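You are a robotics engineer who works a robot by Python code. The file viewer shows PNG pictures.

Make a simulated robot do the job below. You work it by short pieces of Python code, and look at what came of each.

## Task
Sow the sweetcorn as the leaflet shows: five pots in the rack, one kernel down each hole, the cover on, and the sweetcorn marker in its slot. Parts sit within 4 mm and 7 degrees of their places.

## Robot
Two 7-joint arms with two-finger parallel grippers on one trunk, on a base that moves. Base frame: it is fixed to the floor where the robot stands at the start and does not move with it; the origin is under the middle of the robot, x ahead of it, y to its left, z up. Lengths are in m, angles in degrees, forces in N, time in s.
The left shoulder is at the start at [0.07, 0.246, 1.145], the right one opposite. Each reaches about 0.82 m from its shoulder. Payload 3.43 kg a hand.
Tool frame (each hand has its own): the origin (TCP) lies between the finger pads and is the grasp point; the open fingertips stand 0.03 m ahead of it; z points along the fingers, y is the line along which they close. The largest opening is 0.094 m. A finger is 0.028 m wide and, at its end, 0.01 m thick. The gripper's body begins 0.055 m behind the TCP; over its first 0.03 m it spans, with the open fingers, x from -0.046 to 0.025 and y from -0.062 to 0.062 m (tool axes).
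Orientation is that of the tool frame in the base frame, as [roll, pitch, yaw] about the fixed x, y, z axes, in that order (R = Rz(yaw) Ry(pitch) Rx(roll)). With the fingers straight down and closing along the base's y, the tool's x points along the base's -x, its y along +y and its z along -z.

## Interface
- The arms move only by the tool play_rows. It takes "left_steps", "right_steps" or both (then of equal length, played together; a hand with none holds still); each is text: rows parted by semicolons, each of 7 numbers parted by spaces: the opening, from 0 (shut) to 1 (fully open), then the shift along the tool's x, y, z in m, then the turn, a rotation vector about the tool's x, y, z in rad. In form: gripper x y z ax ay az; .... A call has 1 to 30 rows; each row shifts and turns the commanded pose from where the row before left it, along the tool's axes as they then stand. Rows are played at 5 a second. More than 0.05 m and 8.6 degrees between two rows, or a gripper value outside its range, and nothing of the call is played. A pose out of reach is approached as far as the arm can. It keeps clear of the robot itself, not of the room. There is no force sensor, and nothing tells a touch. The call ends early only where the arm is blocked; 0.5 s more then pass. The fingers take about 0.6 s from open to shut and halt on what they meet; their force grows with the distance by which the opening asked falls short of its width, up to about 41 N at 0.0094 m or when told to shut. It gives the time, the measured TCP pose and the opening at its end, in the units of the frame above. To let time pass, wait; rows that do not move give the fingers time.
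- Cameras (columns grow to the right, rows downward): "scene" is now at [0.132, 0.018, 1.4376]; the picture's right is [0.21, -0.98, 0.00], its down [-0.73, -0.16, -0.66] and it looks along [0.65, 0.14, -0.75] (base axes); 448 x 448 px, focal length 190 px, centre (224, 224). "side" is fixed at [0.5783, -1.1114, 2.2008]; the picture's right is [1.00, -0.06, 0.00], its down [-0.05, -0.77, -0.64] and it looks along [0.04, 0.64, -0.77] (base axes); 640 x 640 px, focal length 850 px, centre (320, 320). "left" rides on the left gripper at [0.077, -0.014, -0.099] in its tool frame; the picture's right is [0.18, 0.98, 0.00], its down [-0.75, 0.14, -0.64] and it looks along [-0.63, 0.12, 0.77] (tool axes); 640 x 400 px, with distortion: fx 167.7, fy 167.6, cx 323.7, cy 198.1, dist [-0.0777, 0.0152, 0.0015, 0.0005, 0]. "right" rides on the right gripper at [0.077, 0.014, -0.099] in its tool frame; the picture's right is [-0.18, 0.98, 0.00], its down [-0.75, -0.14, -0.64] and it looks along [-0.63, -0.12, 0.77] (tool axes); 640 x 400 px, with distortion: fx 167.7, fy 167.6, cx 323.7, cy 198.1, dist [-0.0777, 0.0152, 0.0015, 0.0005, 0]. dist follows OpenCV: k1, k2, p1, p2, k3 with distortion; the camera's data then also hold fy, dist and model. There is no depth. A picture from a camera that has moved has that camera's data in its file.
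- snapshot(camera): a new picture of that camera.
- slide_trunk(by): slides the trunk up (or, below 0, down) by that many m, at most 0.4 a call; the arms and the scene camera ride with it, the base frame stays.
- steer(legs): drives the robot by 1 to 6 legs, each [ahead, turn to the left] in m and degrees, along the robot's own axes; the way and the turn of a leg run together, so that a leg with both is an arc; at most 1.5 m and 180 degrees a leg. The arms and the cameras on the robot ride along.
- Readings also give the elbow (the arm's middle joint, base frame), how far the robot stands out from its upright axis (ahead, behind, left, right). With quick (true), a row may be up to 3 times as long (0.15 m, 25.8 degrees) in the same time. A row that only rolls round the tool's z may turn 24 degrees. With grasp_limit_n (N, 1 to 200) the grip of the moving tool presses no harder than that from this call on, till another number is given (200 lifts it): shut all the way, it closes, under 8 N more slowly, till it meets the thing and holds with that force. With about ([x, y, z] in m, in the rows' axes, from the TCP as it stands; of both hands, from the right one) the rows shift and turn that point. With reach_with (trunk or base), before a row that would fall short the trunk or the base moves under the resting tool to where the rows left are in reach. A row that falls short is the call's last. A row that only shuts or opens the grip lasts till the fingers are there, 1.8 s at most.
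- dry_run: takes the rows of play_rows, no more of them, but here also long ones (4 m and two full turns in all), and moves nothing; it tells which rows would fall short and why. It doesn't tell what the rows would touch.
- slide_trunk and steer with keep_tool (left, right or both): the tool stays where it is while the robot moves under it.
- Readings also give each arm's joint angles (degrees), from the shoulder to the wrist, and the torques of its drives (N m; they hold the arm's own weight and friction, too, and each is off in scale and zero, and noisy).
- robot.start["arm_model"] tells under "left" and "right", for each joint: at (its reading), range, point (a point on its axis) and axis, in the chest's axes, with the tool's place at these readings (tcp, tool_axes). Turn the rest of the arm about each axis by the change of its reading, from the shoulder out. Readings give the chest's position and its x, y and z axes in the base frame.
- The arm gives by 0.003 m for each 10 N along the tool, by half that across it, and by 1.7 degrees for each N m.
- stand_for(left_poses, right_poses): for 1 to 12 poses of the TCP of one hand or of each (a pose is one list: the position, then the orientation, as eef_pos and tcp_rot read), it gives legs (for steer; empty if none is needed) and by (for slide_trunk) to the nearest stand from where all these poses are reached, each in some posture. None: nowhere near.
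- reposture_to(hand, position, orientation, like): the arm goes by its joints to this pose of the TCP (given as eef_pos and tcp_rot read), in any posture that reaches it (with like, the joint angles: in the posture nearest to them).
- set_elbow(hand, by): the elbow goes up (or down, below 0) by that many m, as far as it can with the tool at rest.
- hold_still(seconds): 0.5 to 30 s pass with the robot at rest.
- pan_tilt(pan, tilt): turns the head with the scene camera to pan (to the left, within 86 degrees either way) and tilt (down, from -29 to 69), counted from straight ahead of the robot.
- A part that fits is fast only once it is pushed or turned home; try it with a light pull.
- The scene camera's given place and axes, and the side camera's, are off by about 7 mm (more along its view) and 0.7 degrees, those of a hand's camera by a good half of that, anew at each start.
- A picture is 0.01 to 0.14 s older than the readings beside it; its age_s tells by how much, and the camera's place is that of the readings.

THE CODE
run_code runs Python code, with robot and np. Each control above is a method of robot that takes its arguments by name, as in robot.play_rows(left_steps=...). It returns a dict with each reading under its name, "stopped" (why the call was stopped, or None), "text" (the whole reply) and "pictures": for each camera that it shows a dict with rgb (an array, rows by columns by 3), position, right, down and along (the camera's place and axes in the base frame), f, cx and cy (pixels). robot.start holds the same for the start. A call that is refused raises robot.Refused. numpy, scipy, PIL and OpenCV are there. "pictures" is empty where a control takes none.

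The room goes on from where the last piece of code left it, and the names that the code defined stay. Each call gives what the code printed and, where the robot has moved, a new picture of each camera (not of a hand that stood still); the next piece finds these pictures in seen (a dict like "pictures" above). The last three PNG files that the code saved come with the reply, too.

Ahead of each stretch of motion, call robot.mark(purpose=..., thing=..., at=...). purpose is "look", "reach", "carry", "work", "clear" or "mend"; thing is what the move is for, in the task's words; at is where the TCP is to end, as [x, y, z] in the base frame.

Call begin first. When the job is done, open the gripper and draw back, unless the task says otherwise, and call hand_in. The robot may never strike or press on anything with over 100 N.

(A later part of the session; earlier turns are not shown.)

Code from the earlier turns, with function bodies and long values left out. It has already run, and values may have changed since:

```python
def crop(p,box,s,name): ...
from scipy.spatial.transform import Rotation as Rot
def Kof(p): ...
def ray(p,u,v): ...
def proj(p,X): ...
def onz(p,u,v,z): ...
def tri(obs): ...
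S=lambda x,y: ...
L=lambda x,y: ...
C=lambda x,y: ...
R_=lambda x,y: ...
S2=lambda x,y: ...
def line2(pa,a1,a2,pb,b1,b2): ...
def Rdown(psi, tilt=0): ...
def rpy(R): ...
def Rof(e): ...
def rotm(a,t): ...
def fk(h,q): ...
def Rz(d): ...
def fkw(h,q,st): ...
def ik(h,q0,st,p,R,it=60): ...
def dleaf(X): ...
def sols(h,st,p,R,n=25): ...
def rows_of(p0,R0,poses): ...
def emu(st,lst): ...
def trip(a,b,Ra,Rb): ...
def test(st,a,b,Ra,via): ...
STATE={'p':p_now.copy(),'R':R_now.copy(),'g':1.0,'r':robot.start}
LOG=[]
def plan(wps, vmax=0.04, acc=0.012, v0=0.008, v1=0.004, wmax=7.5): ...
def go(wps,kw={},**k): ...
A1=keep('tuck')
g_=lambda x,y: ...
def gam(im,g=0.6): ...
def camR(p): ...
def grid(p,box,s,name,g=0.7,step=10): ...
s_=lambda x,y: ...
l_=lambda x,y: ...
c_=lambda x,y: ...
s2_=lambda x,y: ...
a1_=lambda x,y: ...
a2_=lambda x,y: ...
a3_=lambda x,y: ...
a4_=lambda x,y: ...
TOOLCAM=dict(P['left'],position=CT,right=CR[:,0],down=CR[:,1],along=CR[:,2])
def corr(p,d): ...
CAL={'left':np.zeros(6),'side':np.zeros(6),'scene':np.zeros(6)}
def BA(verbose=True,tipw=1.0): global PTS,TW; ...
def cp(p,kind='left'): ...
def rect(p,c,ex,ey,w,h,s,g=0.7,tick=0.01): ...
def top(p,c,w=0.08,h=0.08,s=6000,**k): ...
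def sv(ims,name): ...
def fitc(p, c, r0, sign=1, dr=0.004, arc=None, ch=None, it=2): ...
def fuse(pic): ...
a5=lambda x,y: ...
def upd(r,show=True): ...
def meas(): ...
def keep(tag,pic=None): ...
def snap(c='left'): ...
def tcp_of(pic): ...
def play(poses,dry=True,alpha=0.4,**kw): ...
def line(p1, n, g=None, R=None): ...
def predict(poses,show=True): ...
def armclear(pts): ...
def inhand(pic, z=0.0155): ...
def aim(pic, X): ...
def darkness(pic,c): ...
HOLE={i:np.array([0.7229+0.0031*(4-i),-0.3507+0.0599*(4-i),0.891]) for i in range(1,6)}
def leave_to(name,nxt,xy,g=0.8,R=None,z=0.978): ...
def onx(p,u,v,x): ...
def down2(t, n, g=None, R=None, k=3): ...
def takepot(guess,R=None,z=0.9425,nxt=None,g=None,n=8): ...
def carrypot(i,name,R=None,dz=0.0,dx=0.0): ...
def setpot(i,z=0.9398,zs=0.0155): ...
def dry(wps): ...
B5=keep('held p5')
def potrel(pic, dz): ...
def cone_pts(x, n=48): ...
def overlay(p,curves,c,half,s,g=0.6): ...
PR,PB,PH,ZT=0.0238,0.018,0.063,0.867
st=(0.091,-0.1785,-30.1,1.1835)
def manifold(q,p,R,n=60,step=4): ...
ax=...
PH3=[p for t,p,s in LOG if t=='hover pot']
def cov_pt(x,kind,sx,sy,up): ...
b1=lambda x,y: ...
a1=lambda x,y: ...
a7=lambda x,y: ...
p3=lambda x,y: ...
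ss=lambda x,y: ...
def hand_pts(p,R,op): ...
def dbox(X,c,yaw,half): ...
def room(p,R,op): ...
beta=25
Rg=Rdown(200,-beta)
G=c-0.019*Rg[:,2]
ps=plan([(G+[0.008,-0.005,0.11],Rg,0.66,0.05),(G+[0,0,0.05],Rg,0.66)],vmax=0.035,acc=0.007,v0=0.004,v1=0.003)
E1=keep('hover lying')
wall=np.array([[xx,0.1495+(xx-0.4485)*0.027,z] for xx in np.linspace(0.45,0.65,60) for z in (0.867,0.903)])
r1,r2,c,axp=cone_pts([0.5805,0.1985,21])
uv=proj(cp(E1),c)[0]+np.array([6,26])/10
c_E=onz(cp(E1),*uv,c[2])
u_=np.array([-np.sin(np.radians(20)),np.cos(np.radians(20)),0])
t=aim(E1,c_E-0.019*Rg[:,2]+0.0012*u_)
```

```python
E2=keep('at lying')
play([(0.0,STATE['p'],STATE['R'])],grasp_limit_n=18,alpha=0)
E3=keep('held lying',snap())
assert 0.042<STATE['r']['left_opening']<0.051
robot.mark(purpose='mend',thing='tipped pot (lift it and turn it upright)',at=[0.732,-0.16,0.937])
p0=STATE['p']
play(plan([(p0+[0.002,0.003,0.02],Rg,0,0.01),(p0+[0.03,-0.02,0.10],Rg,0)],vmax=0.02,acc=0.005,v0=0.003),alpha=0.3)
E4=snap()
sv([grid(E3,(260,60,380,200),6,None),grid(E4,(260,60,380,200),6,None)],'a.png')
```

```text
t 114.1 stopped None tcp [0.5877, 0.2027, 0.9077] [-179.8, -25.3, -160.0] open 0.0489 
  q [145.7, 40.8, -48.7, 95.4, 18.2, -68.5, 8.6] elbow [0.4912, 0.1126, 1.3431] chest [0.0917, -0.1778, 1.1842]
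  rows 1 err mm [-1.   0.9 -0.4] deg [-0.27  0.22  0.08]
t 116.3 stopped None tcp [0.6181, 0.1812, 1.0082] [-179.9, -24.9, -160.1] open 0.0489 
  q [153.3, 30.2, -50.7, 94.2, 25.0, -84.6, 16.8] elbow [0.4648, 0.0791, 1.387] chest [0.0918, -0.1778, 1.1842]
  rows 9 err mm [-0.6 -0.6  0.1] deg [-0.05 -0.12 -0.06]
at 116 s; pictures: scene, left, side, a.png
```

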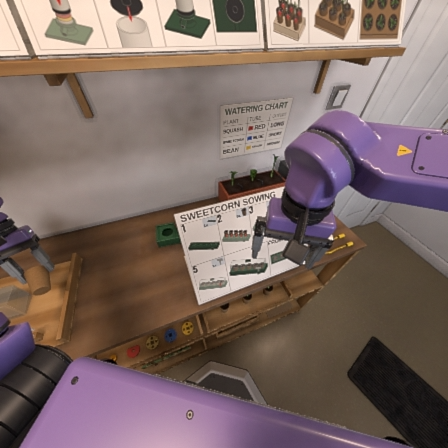

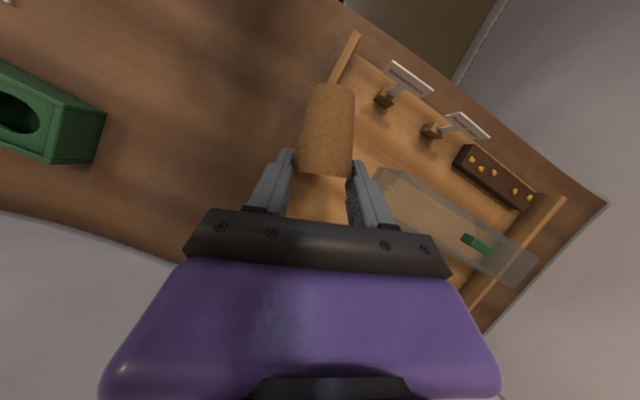

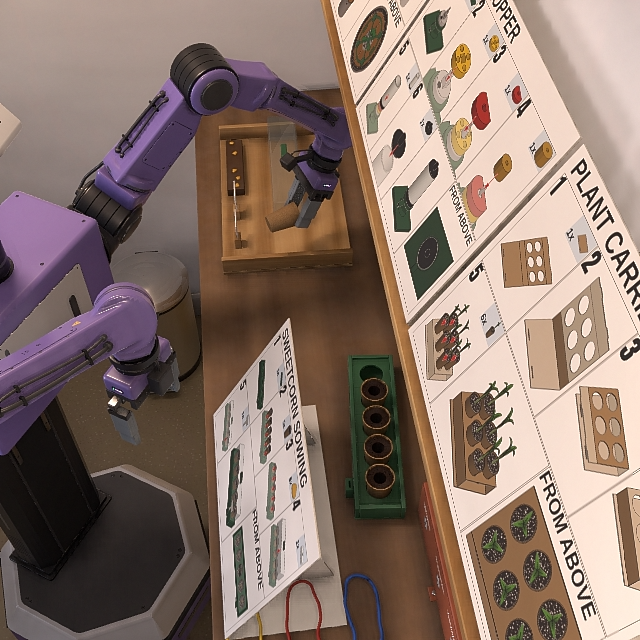

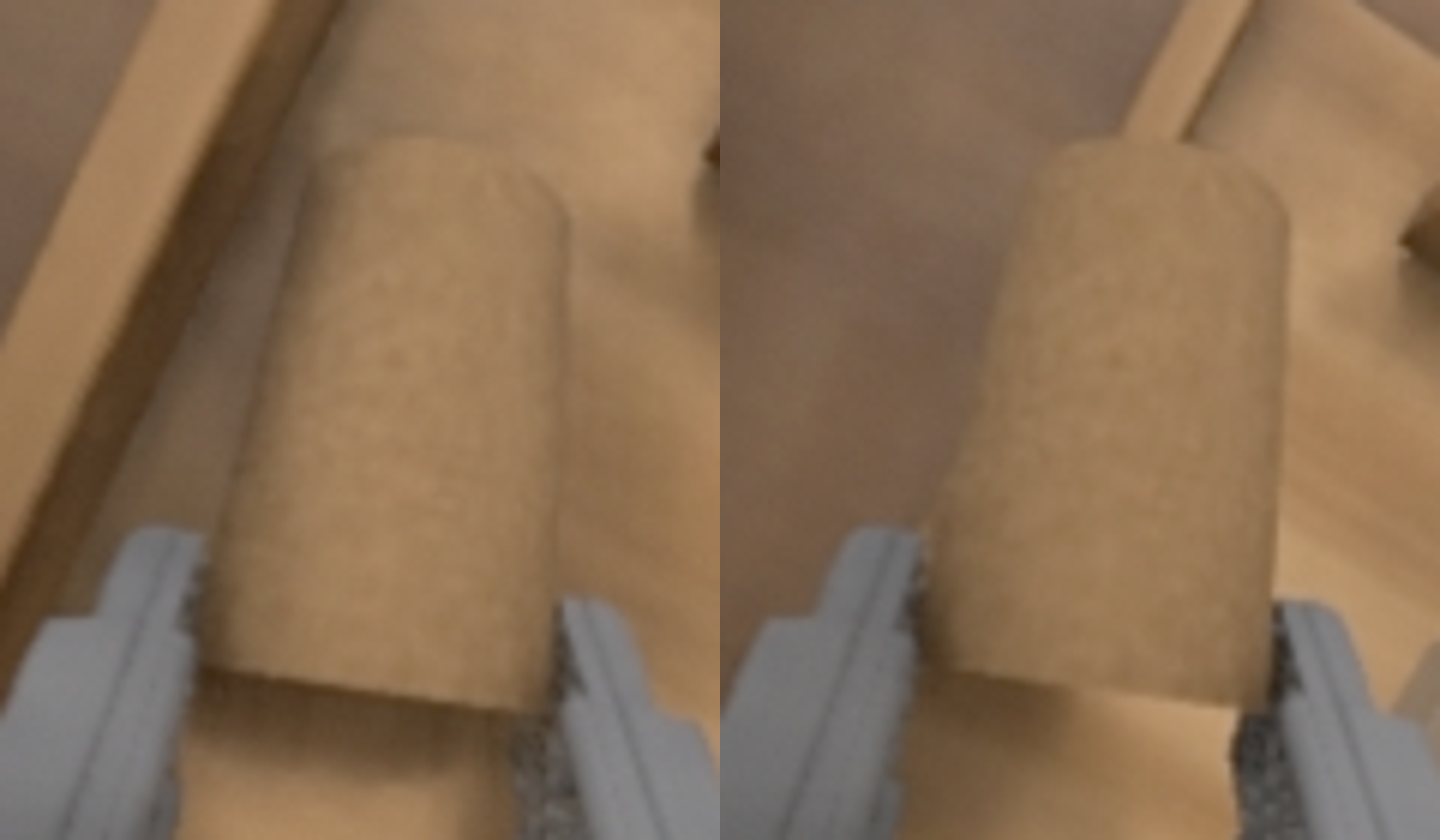

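```python
keep('lifted lying',E4)
tcE=dict(corr(TOOLCAM,CAL['left']),rgb=E4['rgb'])
def cone_tool(x,n=60):
    cc=np.array([x[0],x[1],0.019]);a=Rot.from_rotvec([0,np.radians(x[2]),0]).apply(Rot.from_rotvec([np.radians(x[3]),0,0]).apply([0,0,-1.]))
    u=np.cross(a,[1,0,0.]);u/=np.linalg.norm(u);v=np.cross(a,u);th=np.linspace(0,2*np.pi,n)[:,None];ring=np.cos(th)*u+np.sin(th)*v
    return cc+PR*ring,cc-PH*a+PB*ring,cc,a
a_t=Rg.T@axp;print(a_t,np.degrees(np.arctan2(-a_t[0],-a_t[2])))
xt=[0.001,0,59.7,0];q1,q2,cc,a_t=cone_tool(xt);print(a_t)
sdE=snap('side');tp,Rt=STATE['p'],STATE['R']
sv([overlay(tcE,[q1,q2],cc-0.03*a_t,60,6),overlay(cp(sdE,'side'),[q1@Rt.T+tp,q2@Rt.T+tp],Rt@(cc-0.03*a_t)+tp,30,12)],'a.png')
Rp=Rdown(87,59.7);print(Rp@a_t)
Hh=HOLE[1]*[1,1,0]+[0.0007,0,0.972]-Rp@cc;print(Hh)
ps=plan([([0.70,0.02,1.03],Rdown(135,22),0,0.08),(Hh+[0,0.005,0.035],Rp,0,0.03),(Hh,Rp,0)],vmax=0.035,acc=0.006,v0=0.004,v1=0.003,wmax=7)
q=np.array(STATE['r']['left_joint angles'])
for i,(g,p,R) in enumerate(ps):
    q,e=ik('left',q,st,p,R);pts=fkw('left',q,st)[2];X=hand_pts(p,R,0.049)
    if i%3==0 or i==len(ps)-1:print(np.round(q),'elbow',pts[3],'wrist',pts[5],'low',round(X[:,2].min(),3),'leaf',round(dleaf(X).min(),3),round(armclear(pts),3))
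print(len(ps))
```

```text
[-0.8636  0.0174 -0.5039] 59.73918103087755
[-0.8634  0.     -0.5045]
[0. 0. 1.]
[ 0.7337 -0.1551  0.9824]
[154.  30. -50.  95.  24. -83.  16.] elbow [0.4629 0.079  1.391 ] wrist [0.6932 0.2053 1.1818] low 0.975 leaf 0.341 0.363
[158.  27. -48. 100.  20. -75.   8.] elbow [0.4488 0.0745 1.4046] wrist [0.6873 0.1776 1.1919] low 0.977 leaf 0.324 0.365
[164.  25. -43. 107.  14. -62.  -6.] elbow [0.4245 0.0762 1.4212] wrist [0.6741 0.1355 1.2047] low 0.982 leaf 0.289 0.36
[168.  24. -39. 112.  11. -48. -24.] elbow [0.4079 0.0777 1.4304] wrist [0.6601 0.1012 1.2099] low 0.988 leaf 0.252 0.33
[168.  21. -37. 117.  22. -36. -53.] elbow [0.4037 0.0665 1.4358] wrist [0.6472 0.0753 1.2048] low 0.992 leaf 0.216 0.302
[168.  29. -32. 114.  34. -37. -78.] elbow [0.4176 0.0951 1.4185] wrist [0.6602 0.0645 1.1884] low 0.991 leaf 0.187 0.29
[165.  44. -23. 107.  33. -43. -88.] elbow [0.4465 0.1419 1.3706] wrist [0.6902 0.0499 1.1587] low 0.989 leaf 0.164 0.281
[154.  55.  -8.  99.  32. -51. -94.] elbow [0.4788 0.1574 1.3184] wrist [0.7238 0.0291 1.128 ] low 0.989 leaf 0.153 0.275
[143.  58.   3.  93.  34. -56. -99.] elbow [0.499  0.1527 1.2886] wrist [0.7415 0.0156 1.1012] low 0.964 leaf 0.155 0.274
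[ 137.   58.    6.   91.   35.  -55. -102.] elbow [0.5085 0.1461 1.2765] wrist [0.7422 0.0087 1.0783] low 0.942 leaf 0.161 0.27
28
at 116 s; pictures: a.png
```

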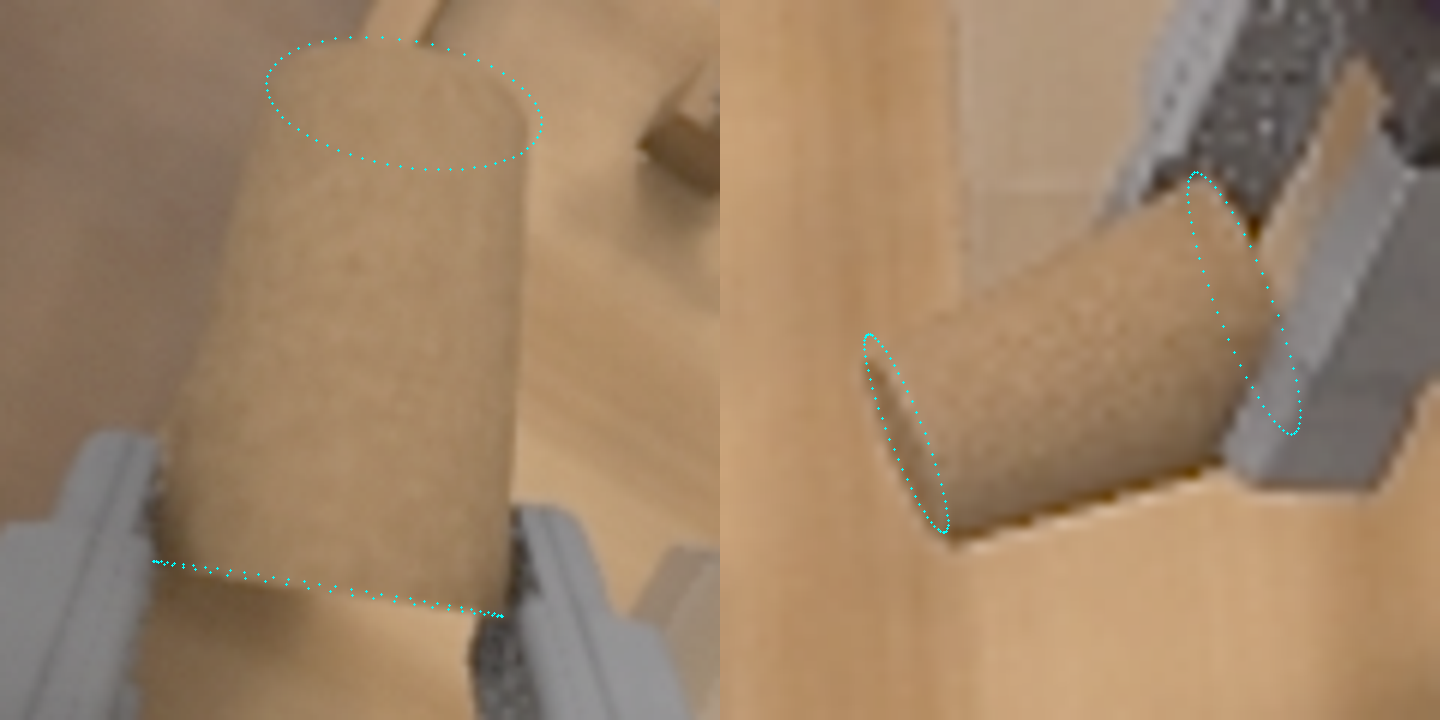

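```python
cc=np.array([-0.0005,0,0.021])
Hh=HOLE[1]*[1,1,0]+[0.0,0,0.974]-Rp@cc;print(Hh)
ps=plan([([0.735,0.02,1.02],Rdown(135,22),0,0.08),(Hh+[0,0.008,0.03],Rp,0,0.03),(Hh,Rp,0)],vmax=0.035,acc=0.006,v0=0.004,v1=0.003,wmax=7)
predict(ps);play(ps,alpha=0.3)
```

```text
[ 0.7332 -0.1526  0.9842]
predicted q [134.  65.  14.  92.  21. -53. -94.] elbow [0.5018 0.1697 1.2535] least distance of arm axis to leaflet 0.273 res 0.0001
t 122.3 stopped None tcp [0.7328, -0.1526, 0.9852] [179.8, 59.9, 87.2] open 0.0489 
  q [134.4, 67.0, 15.9, 91.9, 18.3, -52.8, -91.9] elbow [0.4985, 0.1748, 1.2501] chest [0.0898, -0.1793, 1.1826]
  rows 28 err mm [-0.4  0.   1. ] deg [-0.2  -0.09  0.37]
at 122 s; pictures: scene, left, side
```

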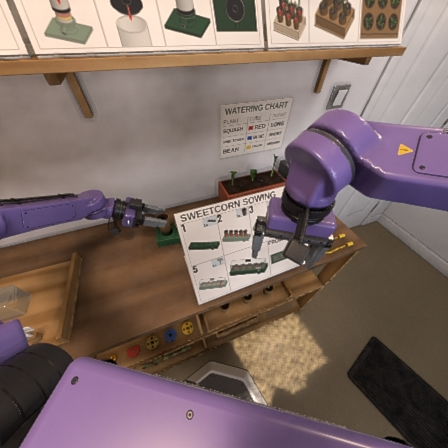

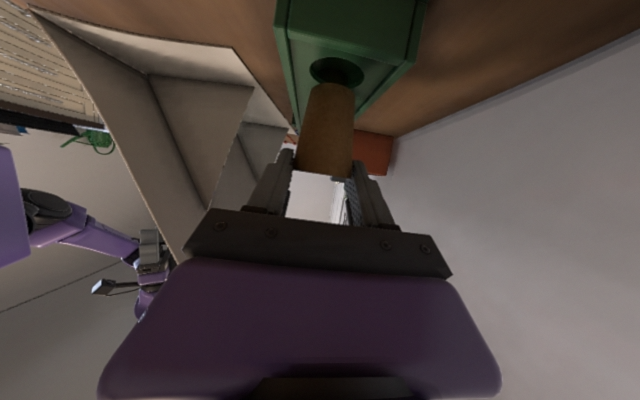

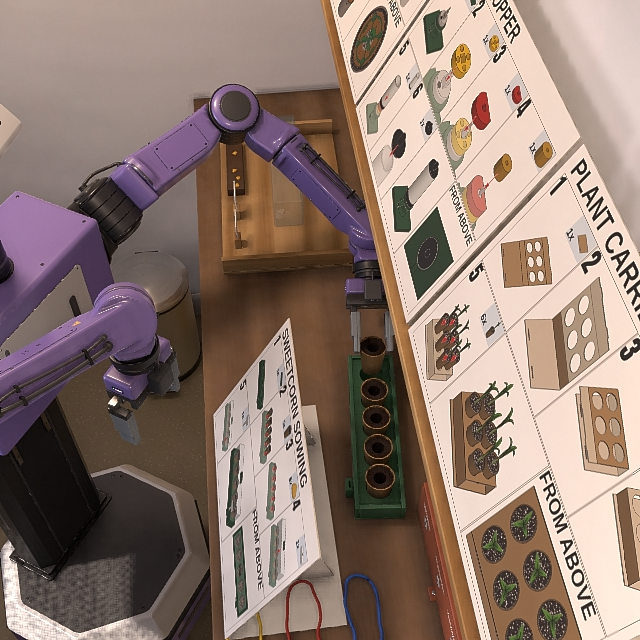

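```python
F1=keep('over h1');SF=seen['side'];tp,Rt=STATE['p'],STATE['R']
def ring(c,r,n=60): th=np.linspace(0,2*np.pi,n);return np.array(c)+r*np.c_[np.cos(th),np.sin(th),0*th]
rimc=Rt@cc+tp;print('rim',rimc)
print('side: held soil hole',fitc(cp(SF,'side'),rimc-[0,0,0.005],0.0105))
for i in (2,3,4,5):print(i,fitc(cp(SF,'side'),[*HOLE[i][:2],0.9235],0.0105),HOLE[i])
tF,RF=tcp_of(F1);rimF=RF@cc+tF
print('hole in hand cam',fitc(cp(F1),HOLE[1],0.0217,ch=1,arc=(-20,200)),rimF)
sv([overlay(cp(F1),[ring(rimF,0.0243),ring(rimF-[0,0,PH],0.0175),ring(HOLE[1],0.0217)],rimF-[0,0,0.04],72,5,0.5),overlay(cp(SF,'side'),[ring(rimc,0.0243),ring(rimc-[0,0,PH],0.0175),ring(HOLE[1],0.0217),ring([*HOLE[2][:2],0.9285],0.0243)],rimc-[0,0,0.05],40,9)],'a.png')
sv([overlay(cp(seen['scene'],'scene'),[ring(rimc,0.0243,20),ring(rimc-[0,0,PH],0.0175,20),ring(HOLE[1],0.0217,20)],rimc-[0,0,0.04],24,24,0.5)],'b.png')
```

```text
rim [ 0.7321 -0.171   0.9743]
side: held soil hole (array([ 0.7321, -0.1665,  0.9693]), np.float64(0.0105), 0.27, 72)
2 (array([ 0.729 , -0.2304,  0.9235]), np.float64(0.0106), 0.15, 72) [ 0.7291 -0.2309  0.891 ]
3 (array([ 0.7261, -0.2896,  0.9235]), np.float64(0.0106), 0.14, 72) [ 0.726  -0.2908  0.891 ]
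4 (array([ 0.7226, -0.35  ,  0.9235]), np.float64(0.0107), 0.13, 72) [ 0.7229 -0.3507  0.891 ]
5 (array([ 0.7191, -0.4092,  0.9235]), np.float64(0.0107), 0.15, 72) [ 0.7198 -0.4106  0.891 ]
hole in hand cam (array([ 0.7319, -0.1774,  0.891 ]), np.float64(0.0228), 0.09, 72) [ 0.7317 -0.1684  0.9751]
at 122 s; pictures: a.png, b.png
```

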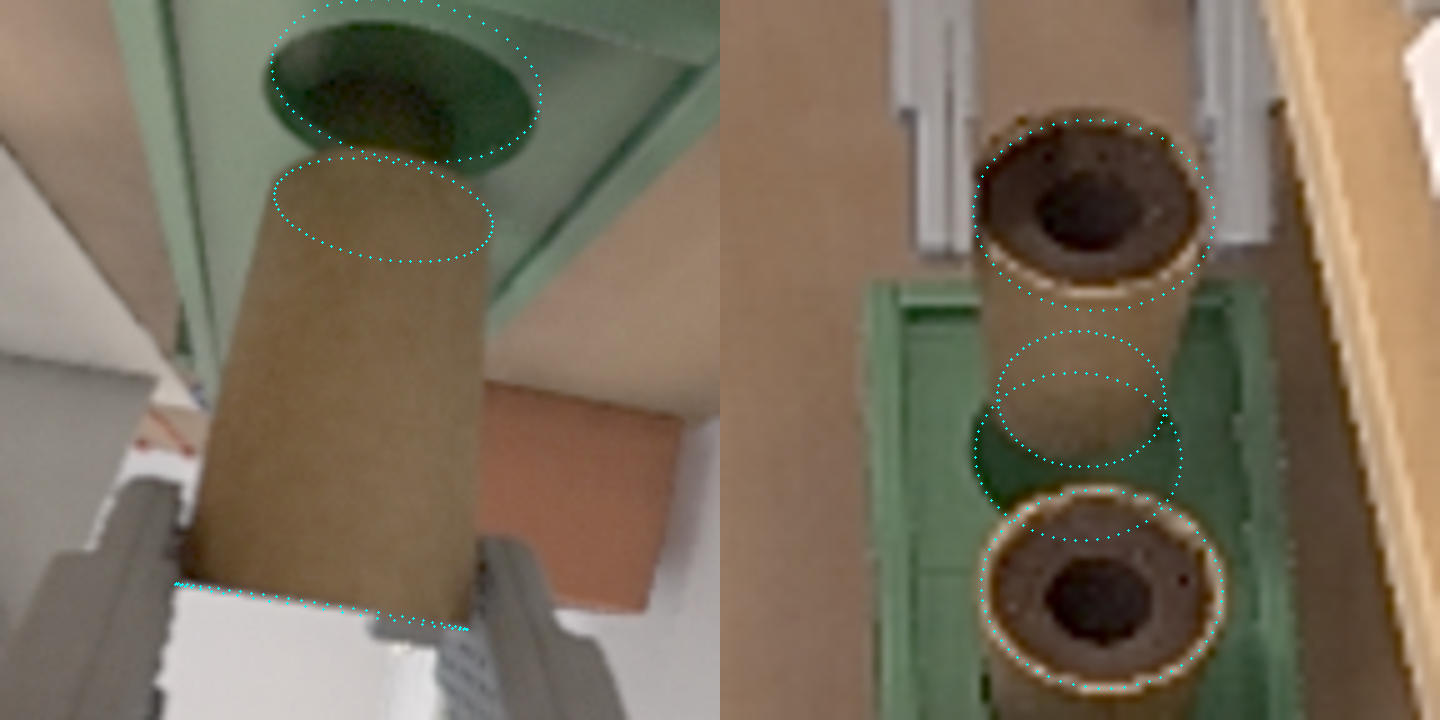

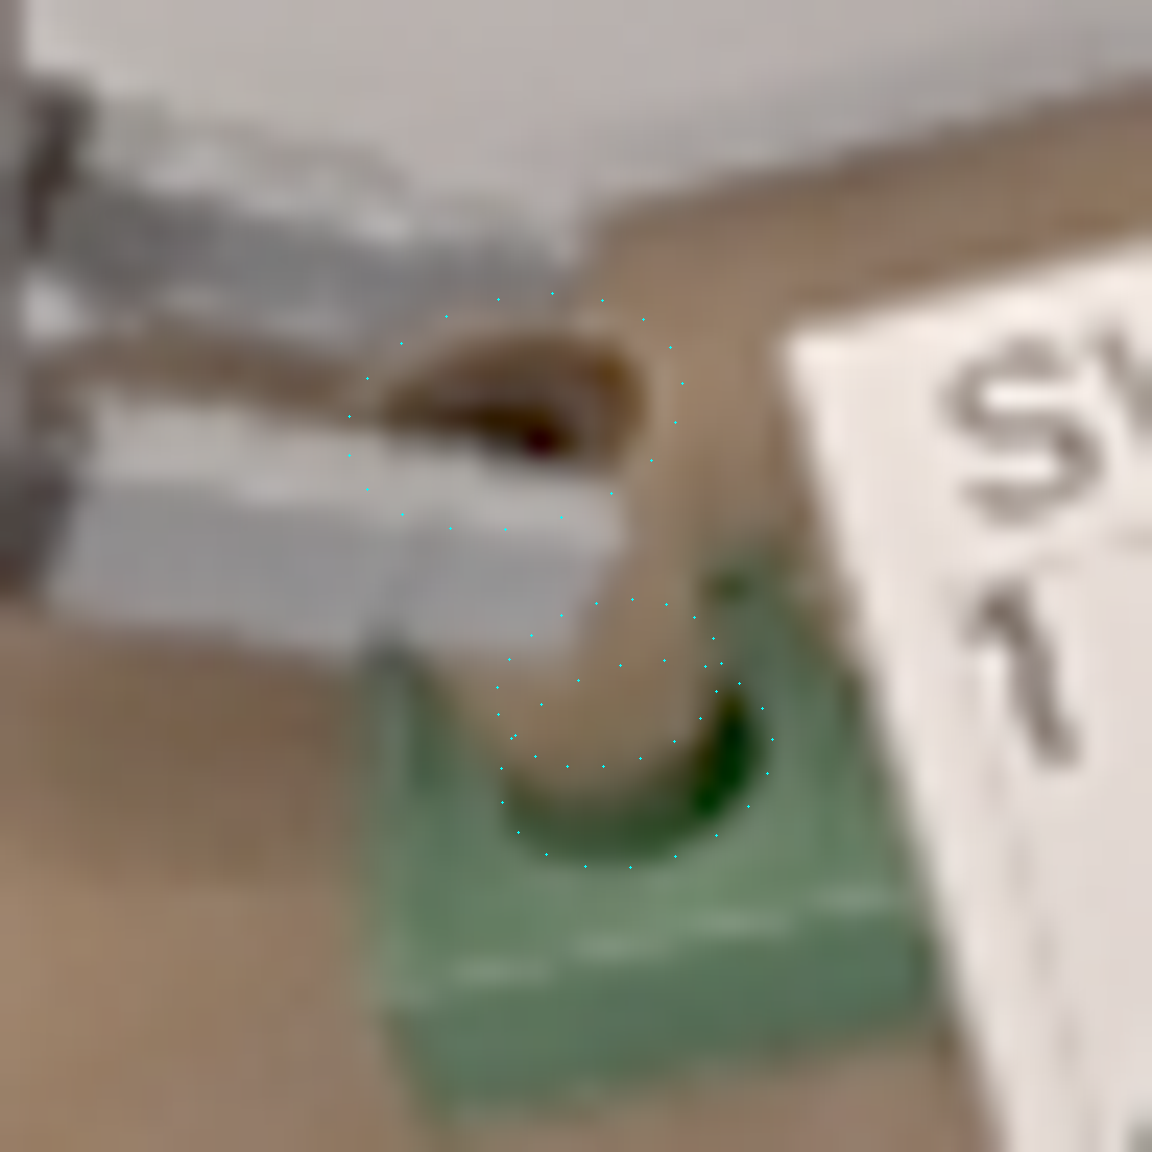

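```python
t=STATE['p']+[0,-0.003,-0.043]
play(down2(t,12,R=STATE['R']),alpha=0)
F2=keep('in h1',snap());SF2=snap('side')
sv([grid(F1,(260,50,390,200),5,None,0.5),grid(F2,(260,50,390,200),5,None,0.5)],'a.png')
grid(SF2,(335,325,415,440),9,'b.png')
print(fitc(cp(SF2,'side'),[*HOLE[1][:2],0.9235],0.0105))
```

```text
t 125.0 stopped None tcp [0.7341, -0.1548, 0.9407] [179.8, 59.9, 87.2] open 0.0489 
  q [122.4, 65.8, 22.0, 88.8, 22.5, -51.3, -99.4] elbow [0.5135, 0.161, 1.2314] chest [0.0897, -0.1792, 1.1826]
  rows 12 err mm [ 1.   0.8 -0.8] deg [-0.14 -0.06  0.26]
(array([ 0.7319, -0.1691,  0.9235]), np.float64(0.0105), 0.29, 72)
at 125 s; pictures: scene, left, side, a.png, b.png
```

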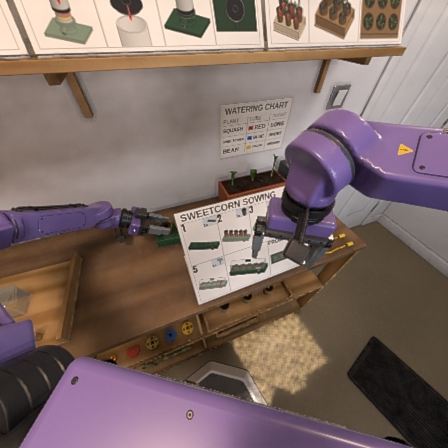

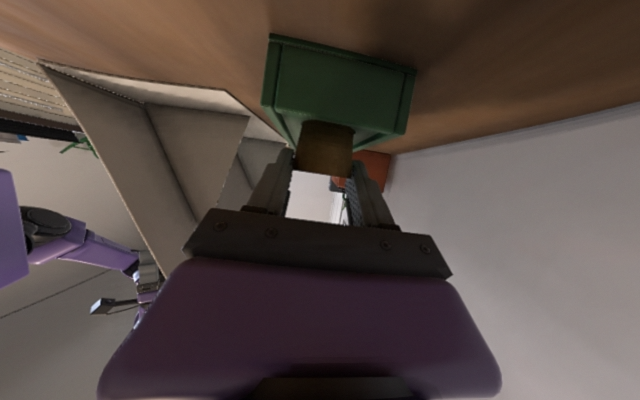

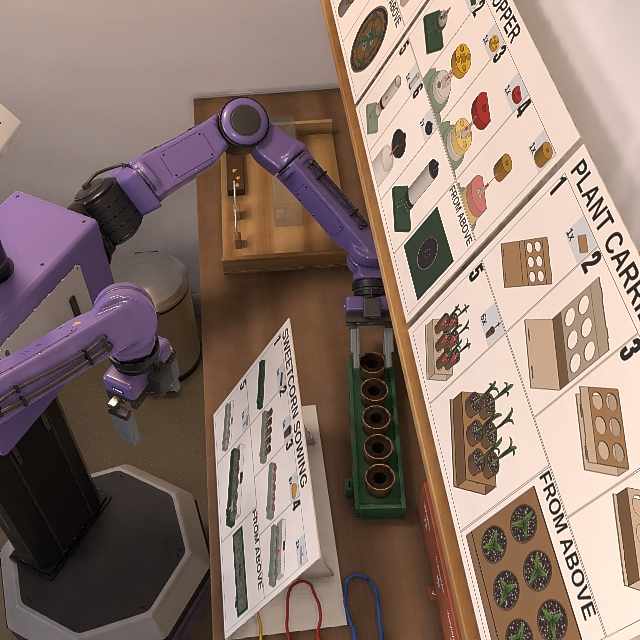

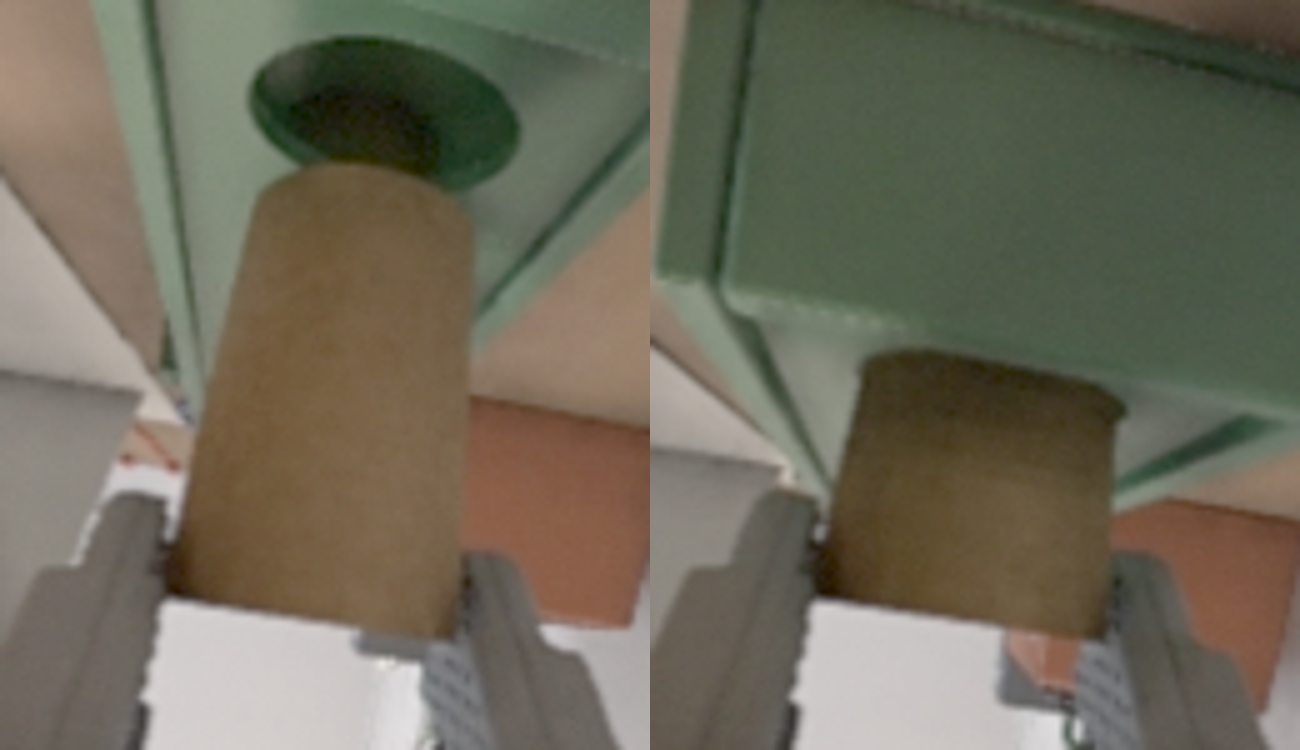

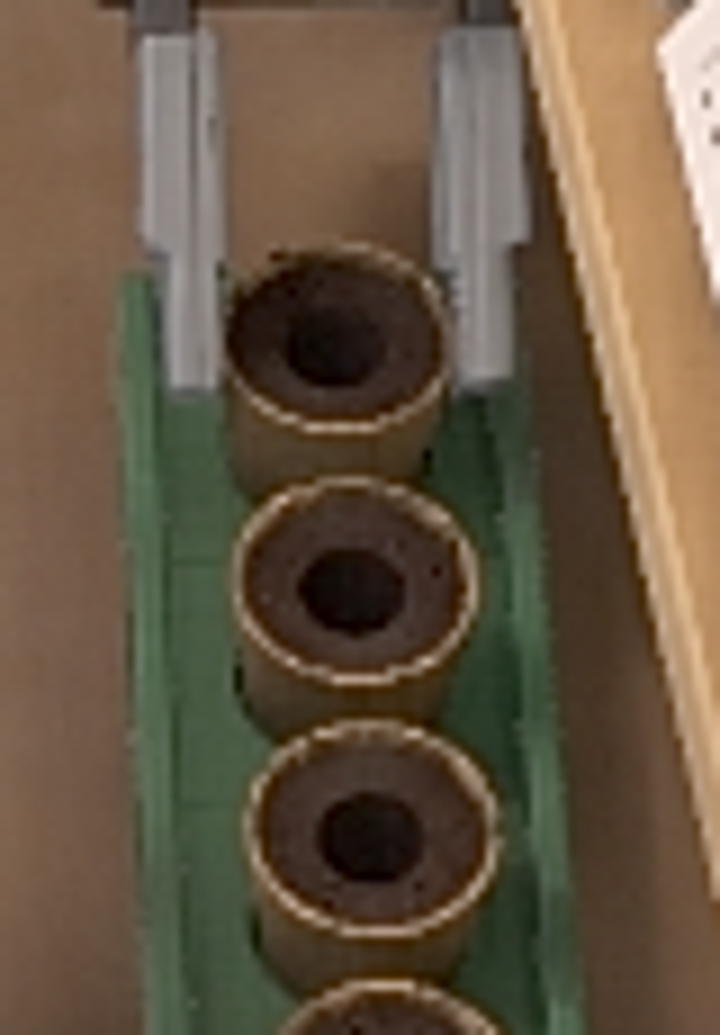

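```python
robot.mark(purpose='clear',thing='first pot',at=[0.733,-0.12,1.0])
play([(0.70,STATE['p'],STATE['R'])],alpha=0)
F3=keep('rel h1',snap());SF3=snap('side')
for i in range(1,6):print(i,fitc(cp(SF3,'side'),[*HOLE[i][:2],0.9235],0.0105))
for i,(t_,p,s) in enumerate(LOG):print(i,t_,np.round(s['p'],4),np.round((tcp_of(p)[0]-s['p'])*1000,1),np.round(Rot.from_matrix(tcp_of(p)[1]@s['R'].T).as_rotvec(degrees=True),2))
KC=np.array([0.476,0.465,0.8895])
sv([top(cp(p),KC,0.06,0.2,5500,g=0.8) for p in (A1,E1,E2,B5,PH3[2])],'a.png')
```

```text
t 125.5 stopped None tcp [0.7343, -0.1547, 0.9405] [179.8, 59.9, 87.3] open 0.0659 
  q [122.3, 65.8, 22.1, 88.7, 22.6, -51.4, -99.4] elbow [0.5135, 0.161, 1.2314] chest [0.0896, -0.1792, 1.1827]
  rows 1 err mm [ 1.2  0.9 -1. ] deg [-0.14 -0.06  0.36]
1 (array([ 0.7306, -0.1712,  0.9235]), np.float64(0.0106), 0.15, 72)
2 (array([ 0.729 , -0.2304,  0.9235]), np.float64(0.0106), 0.15, 72)
3 (array([ 0.7261, -0.2896,  0.9235]), np.float64(0.0106), 0.15, 72)
4 (array([ 0.7227, -0.35  ,  0.9235]), np.float64(0.0107), 0.16, 72)
5 (array([ 0.7192, -0.4092,  0.9235]), np.float64(0.0106), 0.14, 72)
0 start [0.503  0.3044 1.1729] [0.3 0.4 0.2] [ 0.11 -0.05  0.03]
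1 tuck [0.3689 0.311  1.1725] [ 0.6  0.8 -0.3] [0.08 0.09 0.06]
2 drive [ 0.536  -0.3694  1.2122] [-1.   0.2  0.6] [0.03 0.06 0.08]
3 stand [ 0.5651 -0.0952  1.2122] [ 0.2 -0.2  0.4] [-0.1   0.02 -0.04]
4 hover p1 [0.6208 0.2057 1.0173] [-0.6  0.4 -0.9] [ 0.04 -0.01 -0.13]
5 at p1 [0.621  0.1972 0.9439] [-1.   1.2  0.8] [ 0.11  0.06 -0.18]
6 fallen [0.6227 0.198  0.9455] [-2.1 -0.   1.5] [0.06 0.11 0.01]
7 released [0.6216 0.1994 0.9923] [-0.2 -0.3 -0.8] [-0.01  0.24  0.04]
8 hover p2 [0.6916 0.2814 0.9754] [ 1.1  0.2 -1. ] [ 0.01  0.18 -0.05]
9 at p2 [0.6925 0.2811 0.9414] [-0.1 -0.5  0.2] [ 0.07 -0.01  0.06]
10 held p2 [0.6926 0.2799 0.9413] [ 0.  -0.6 -0.1] [-0.01  0.12  0.08]
11 over rack [ 0.7295 -0.2002  1.0127] [-0.8  0.2  1.4] [-0.1   0.09  0.05]
12 over h5 [ 0.7199 -0.4093  0.9824] [-2.1  0.1  0.5] [-0.02  0.16  0.1 ]
13 in h5 [ 0.721  -0.4097  0.94  ] [ 1.3 -0.7  0.1] [-0.04  0.12  0.25]
14 rel h5 [ 0.7212 -0.4098  0.9398] [ 1.4 -0.7  0.1] [-0.04  0.11  0.25]
15 hover pot [0.6823 0.344  0.9783] [ 0.8 -0.2  1. ] [ 0.03 -0.05 -0.06]
16 at pot [0.6851 0.3458 0.9426] [0.8 1.1 0.6] [ 0.09  0.11 -0.06]
17 over h4 [ 0.7248 -0.3506  0.9808] [-0.7  0.3  0.8] [0.04 0.07 0.11]
18 in h4 [ 0.7246 -0.352   0.94  ] [-1.7  0.3  0.2] [-0.    0.15  0.18]
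19 released [ 0.7231 -0.3523  0.9401] [1.5 1.  0.9] [ 0.09 -0.05  0.2 ]
20 hover pot [0.6714 0.4227 0.979 ] [ 0.2  0.8 -0.5] [0.06 0.05 0.06]
21 at pot [0.6733 0.4231 0.9458] [-0.5 -0.9  0.5] [ 0.09 -0.03  0.01]
22 over h3 [ 0.7283 -0.2918  0.9865] [-1.4  1.2 -0.1] [0.11 0.11 0.01]
23 in h3 [ 0.727  -0.2905  0.9427] [ 0.5  0.4 -0.3] [0.02 0.17 0.06]
24 released [ 0.7272 -0.2905  0.9424] [ 0.5  0.4 -0.3] [0.03 0.18 0.05]
25 hover pot [0.6836 0.4942 0.9803] [ 1.3 -0.1  0.6] [-0.24  0.12  0.03]
26 at pot [0.6833 0.4943 0.9431] [ 2.  -0.2 -0.6] [-0.2   0.05  0.04]
27 held p5 [0.6833 0.4946 0.9432] [ 2.  -0.4 -0.6] [-0.2   0.06  0.07]
28 over h2 [ 0.7303 -0.2353  0.9824] [-0.5  1.7  0.5] [-0.11  0.08  0.15]
29 in h2 [ 0.7293 -0.2351  0.9405] [-0.3  1.1  0.8] [-0.05  0.14  0.15]
30 released [ 0.7299 -0.235   0.9401] [-1.2  1.1 -0. ] [-0.1   0.11 -0.04]
31 hover lying [0.5862 0.2016 0.9572] [2.4 2.3 0.4] [-0.01  0.12 -0.  ]
32 at lying [0.588  0.2014 0.9078] [1.5 1.6 0. ] [-0.07  0.03  0.13]
33 held lying [0.5877 0.2027 0.9077] [0.9 2.  0.3] [ 0.01  0.07 -0.01]
34 lifted lying [0.6181 0.1812 1.0082] [0.7 2.9 0.2] [-0.11  0.17  0.08]
35 over h1 [ 0.7328 -0.1526  0.9852] [-0.2  2.6  0.1] [ 0.19  0.06 -0.21]
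36 in h1 [ 0.7341 -0.1548  0.9407] [-1.  -0.   0.2] [ 0.2   0.05 -0.12]
37 rel h1 [ 0.7343 -0.1547  0.9405] [-1.  -0.   0.2] [ 0.2   0.07 -0.22]
at 126 s; pictures: scene, left, side, a.png
```

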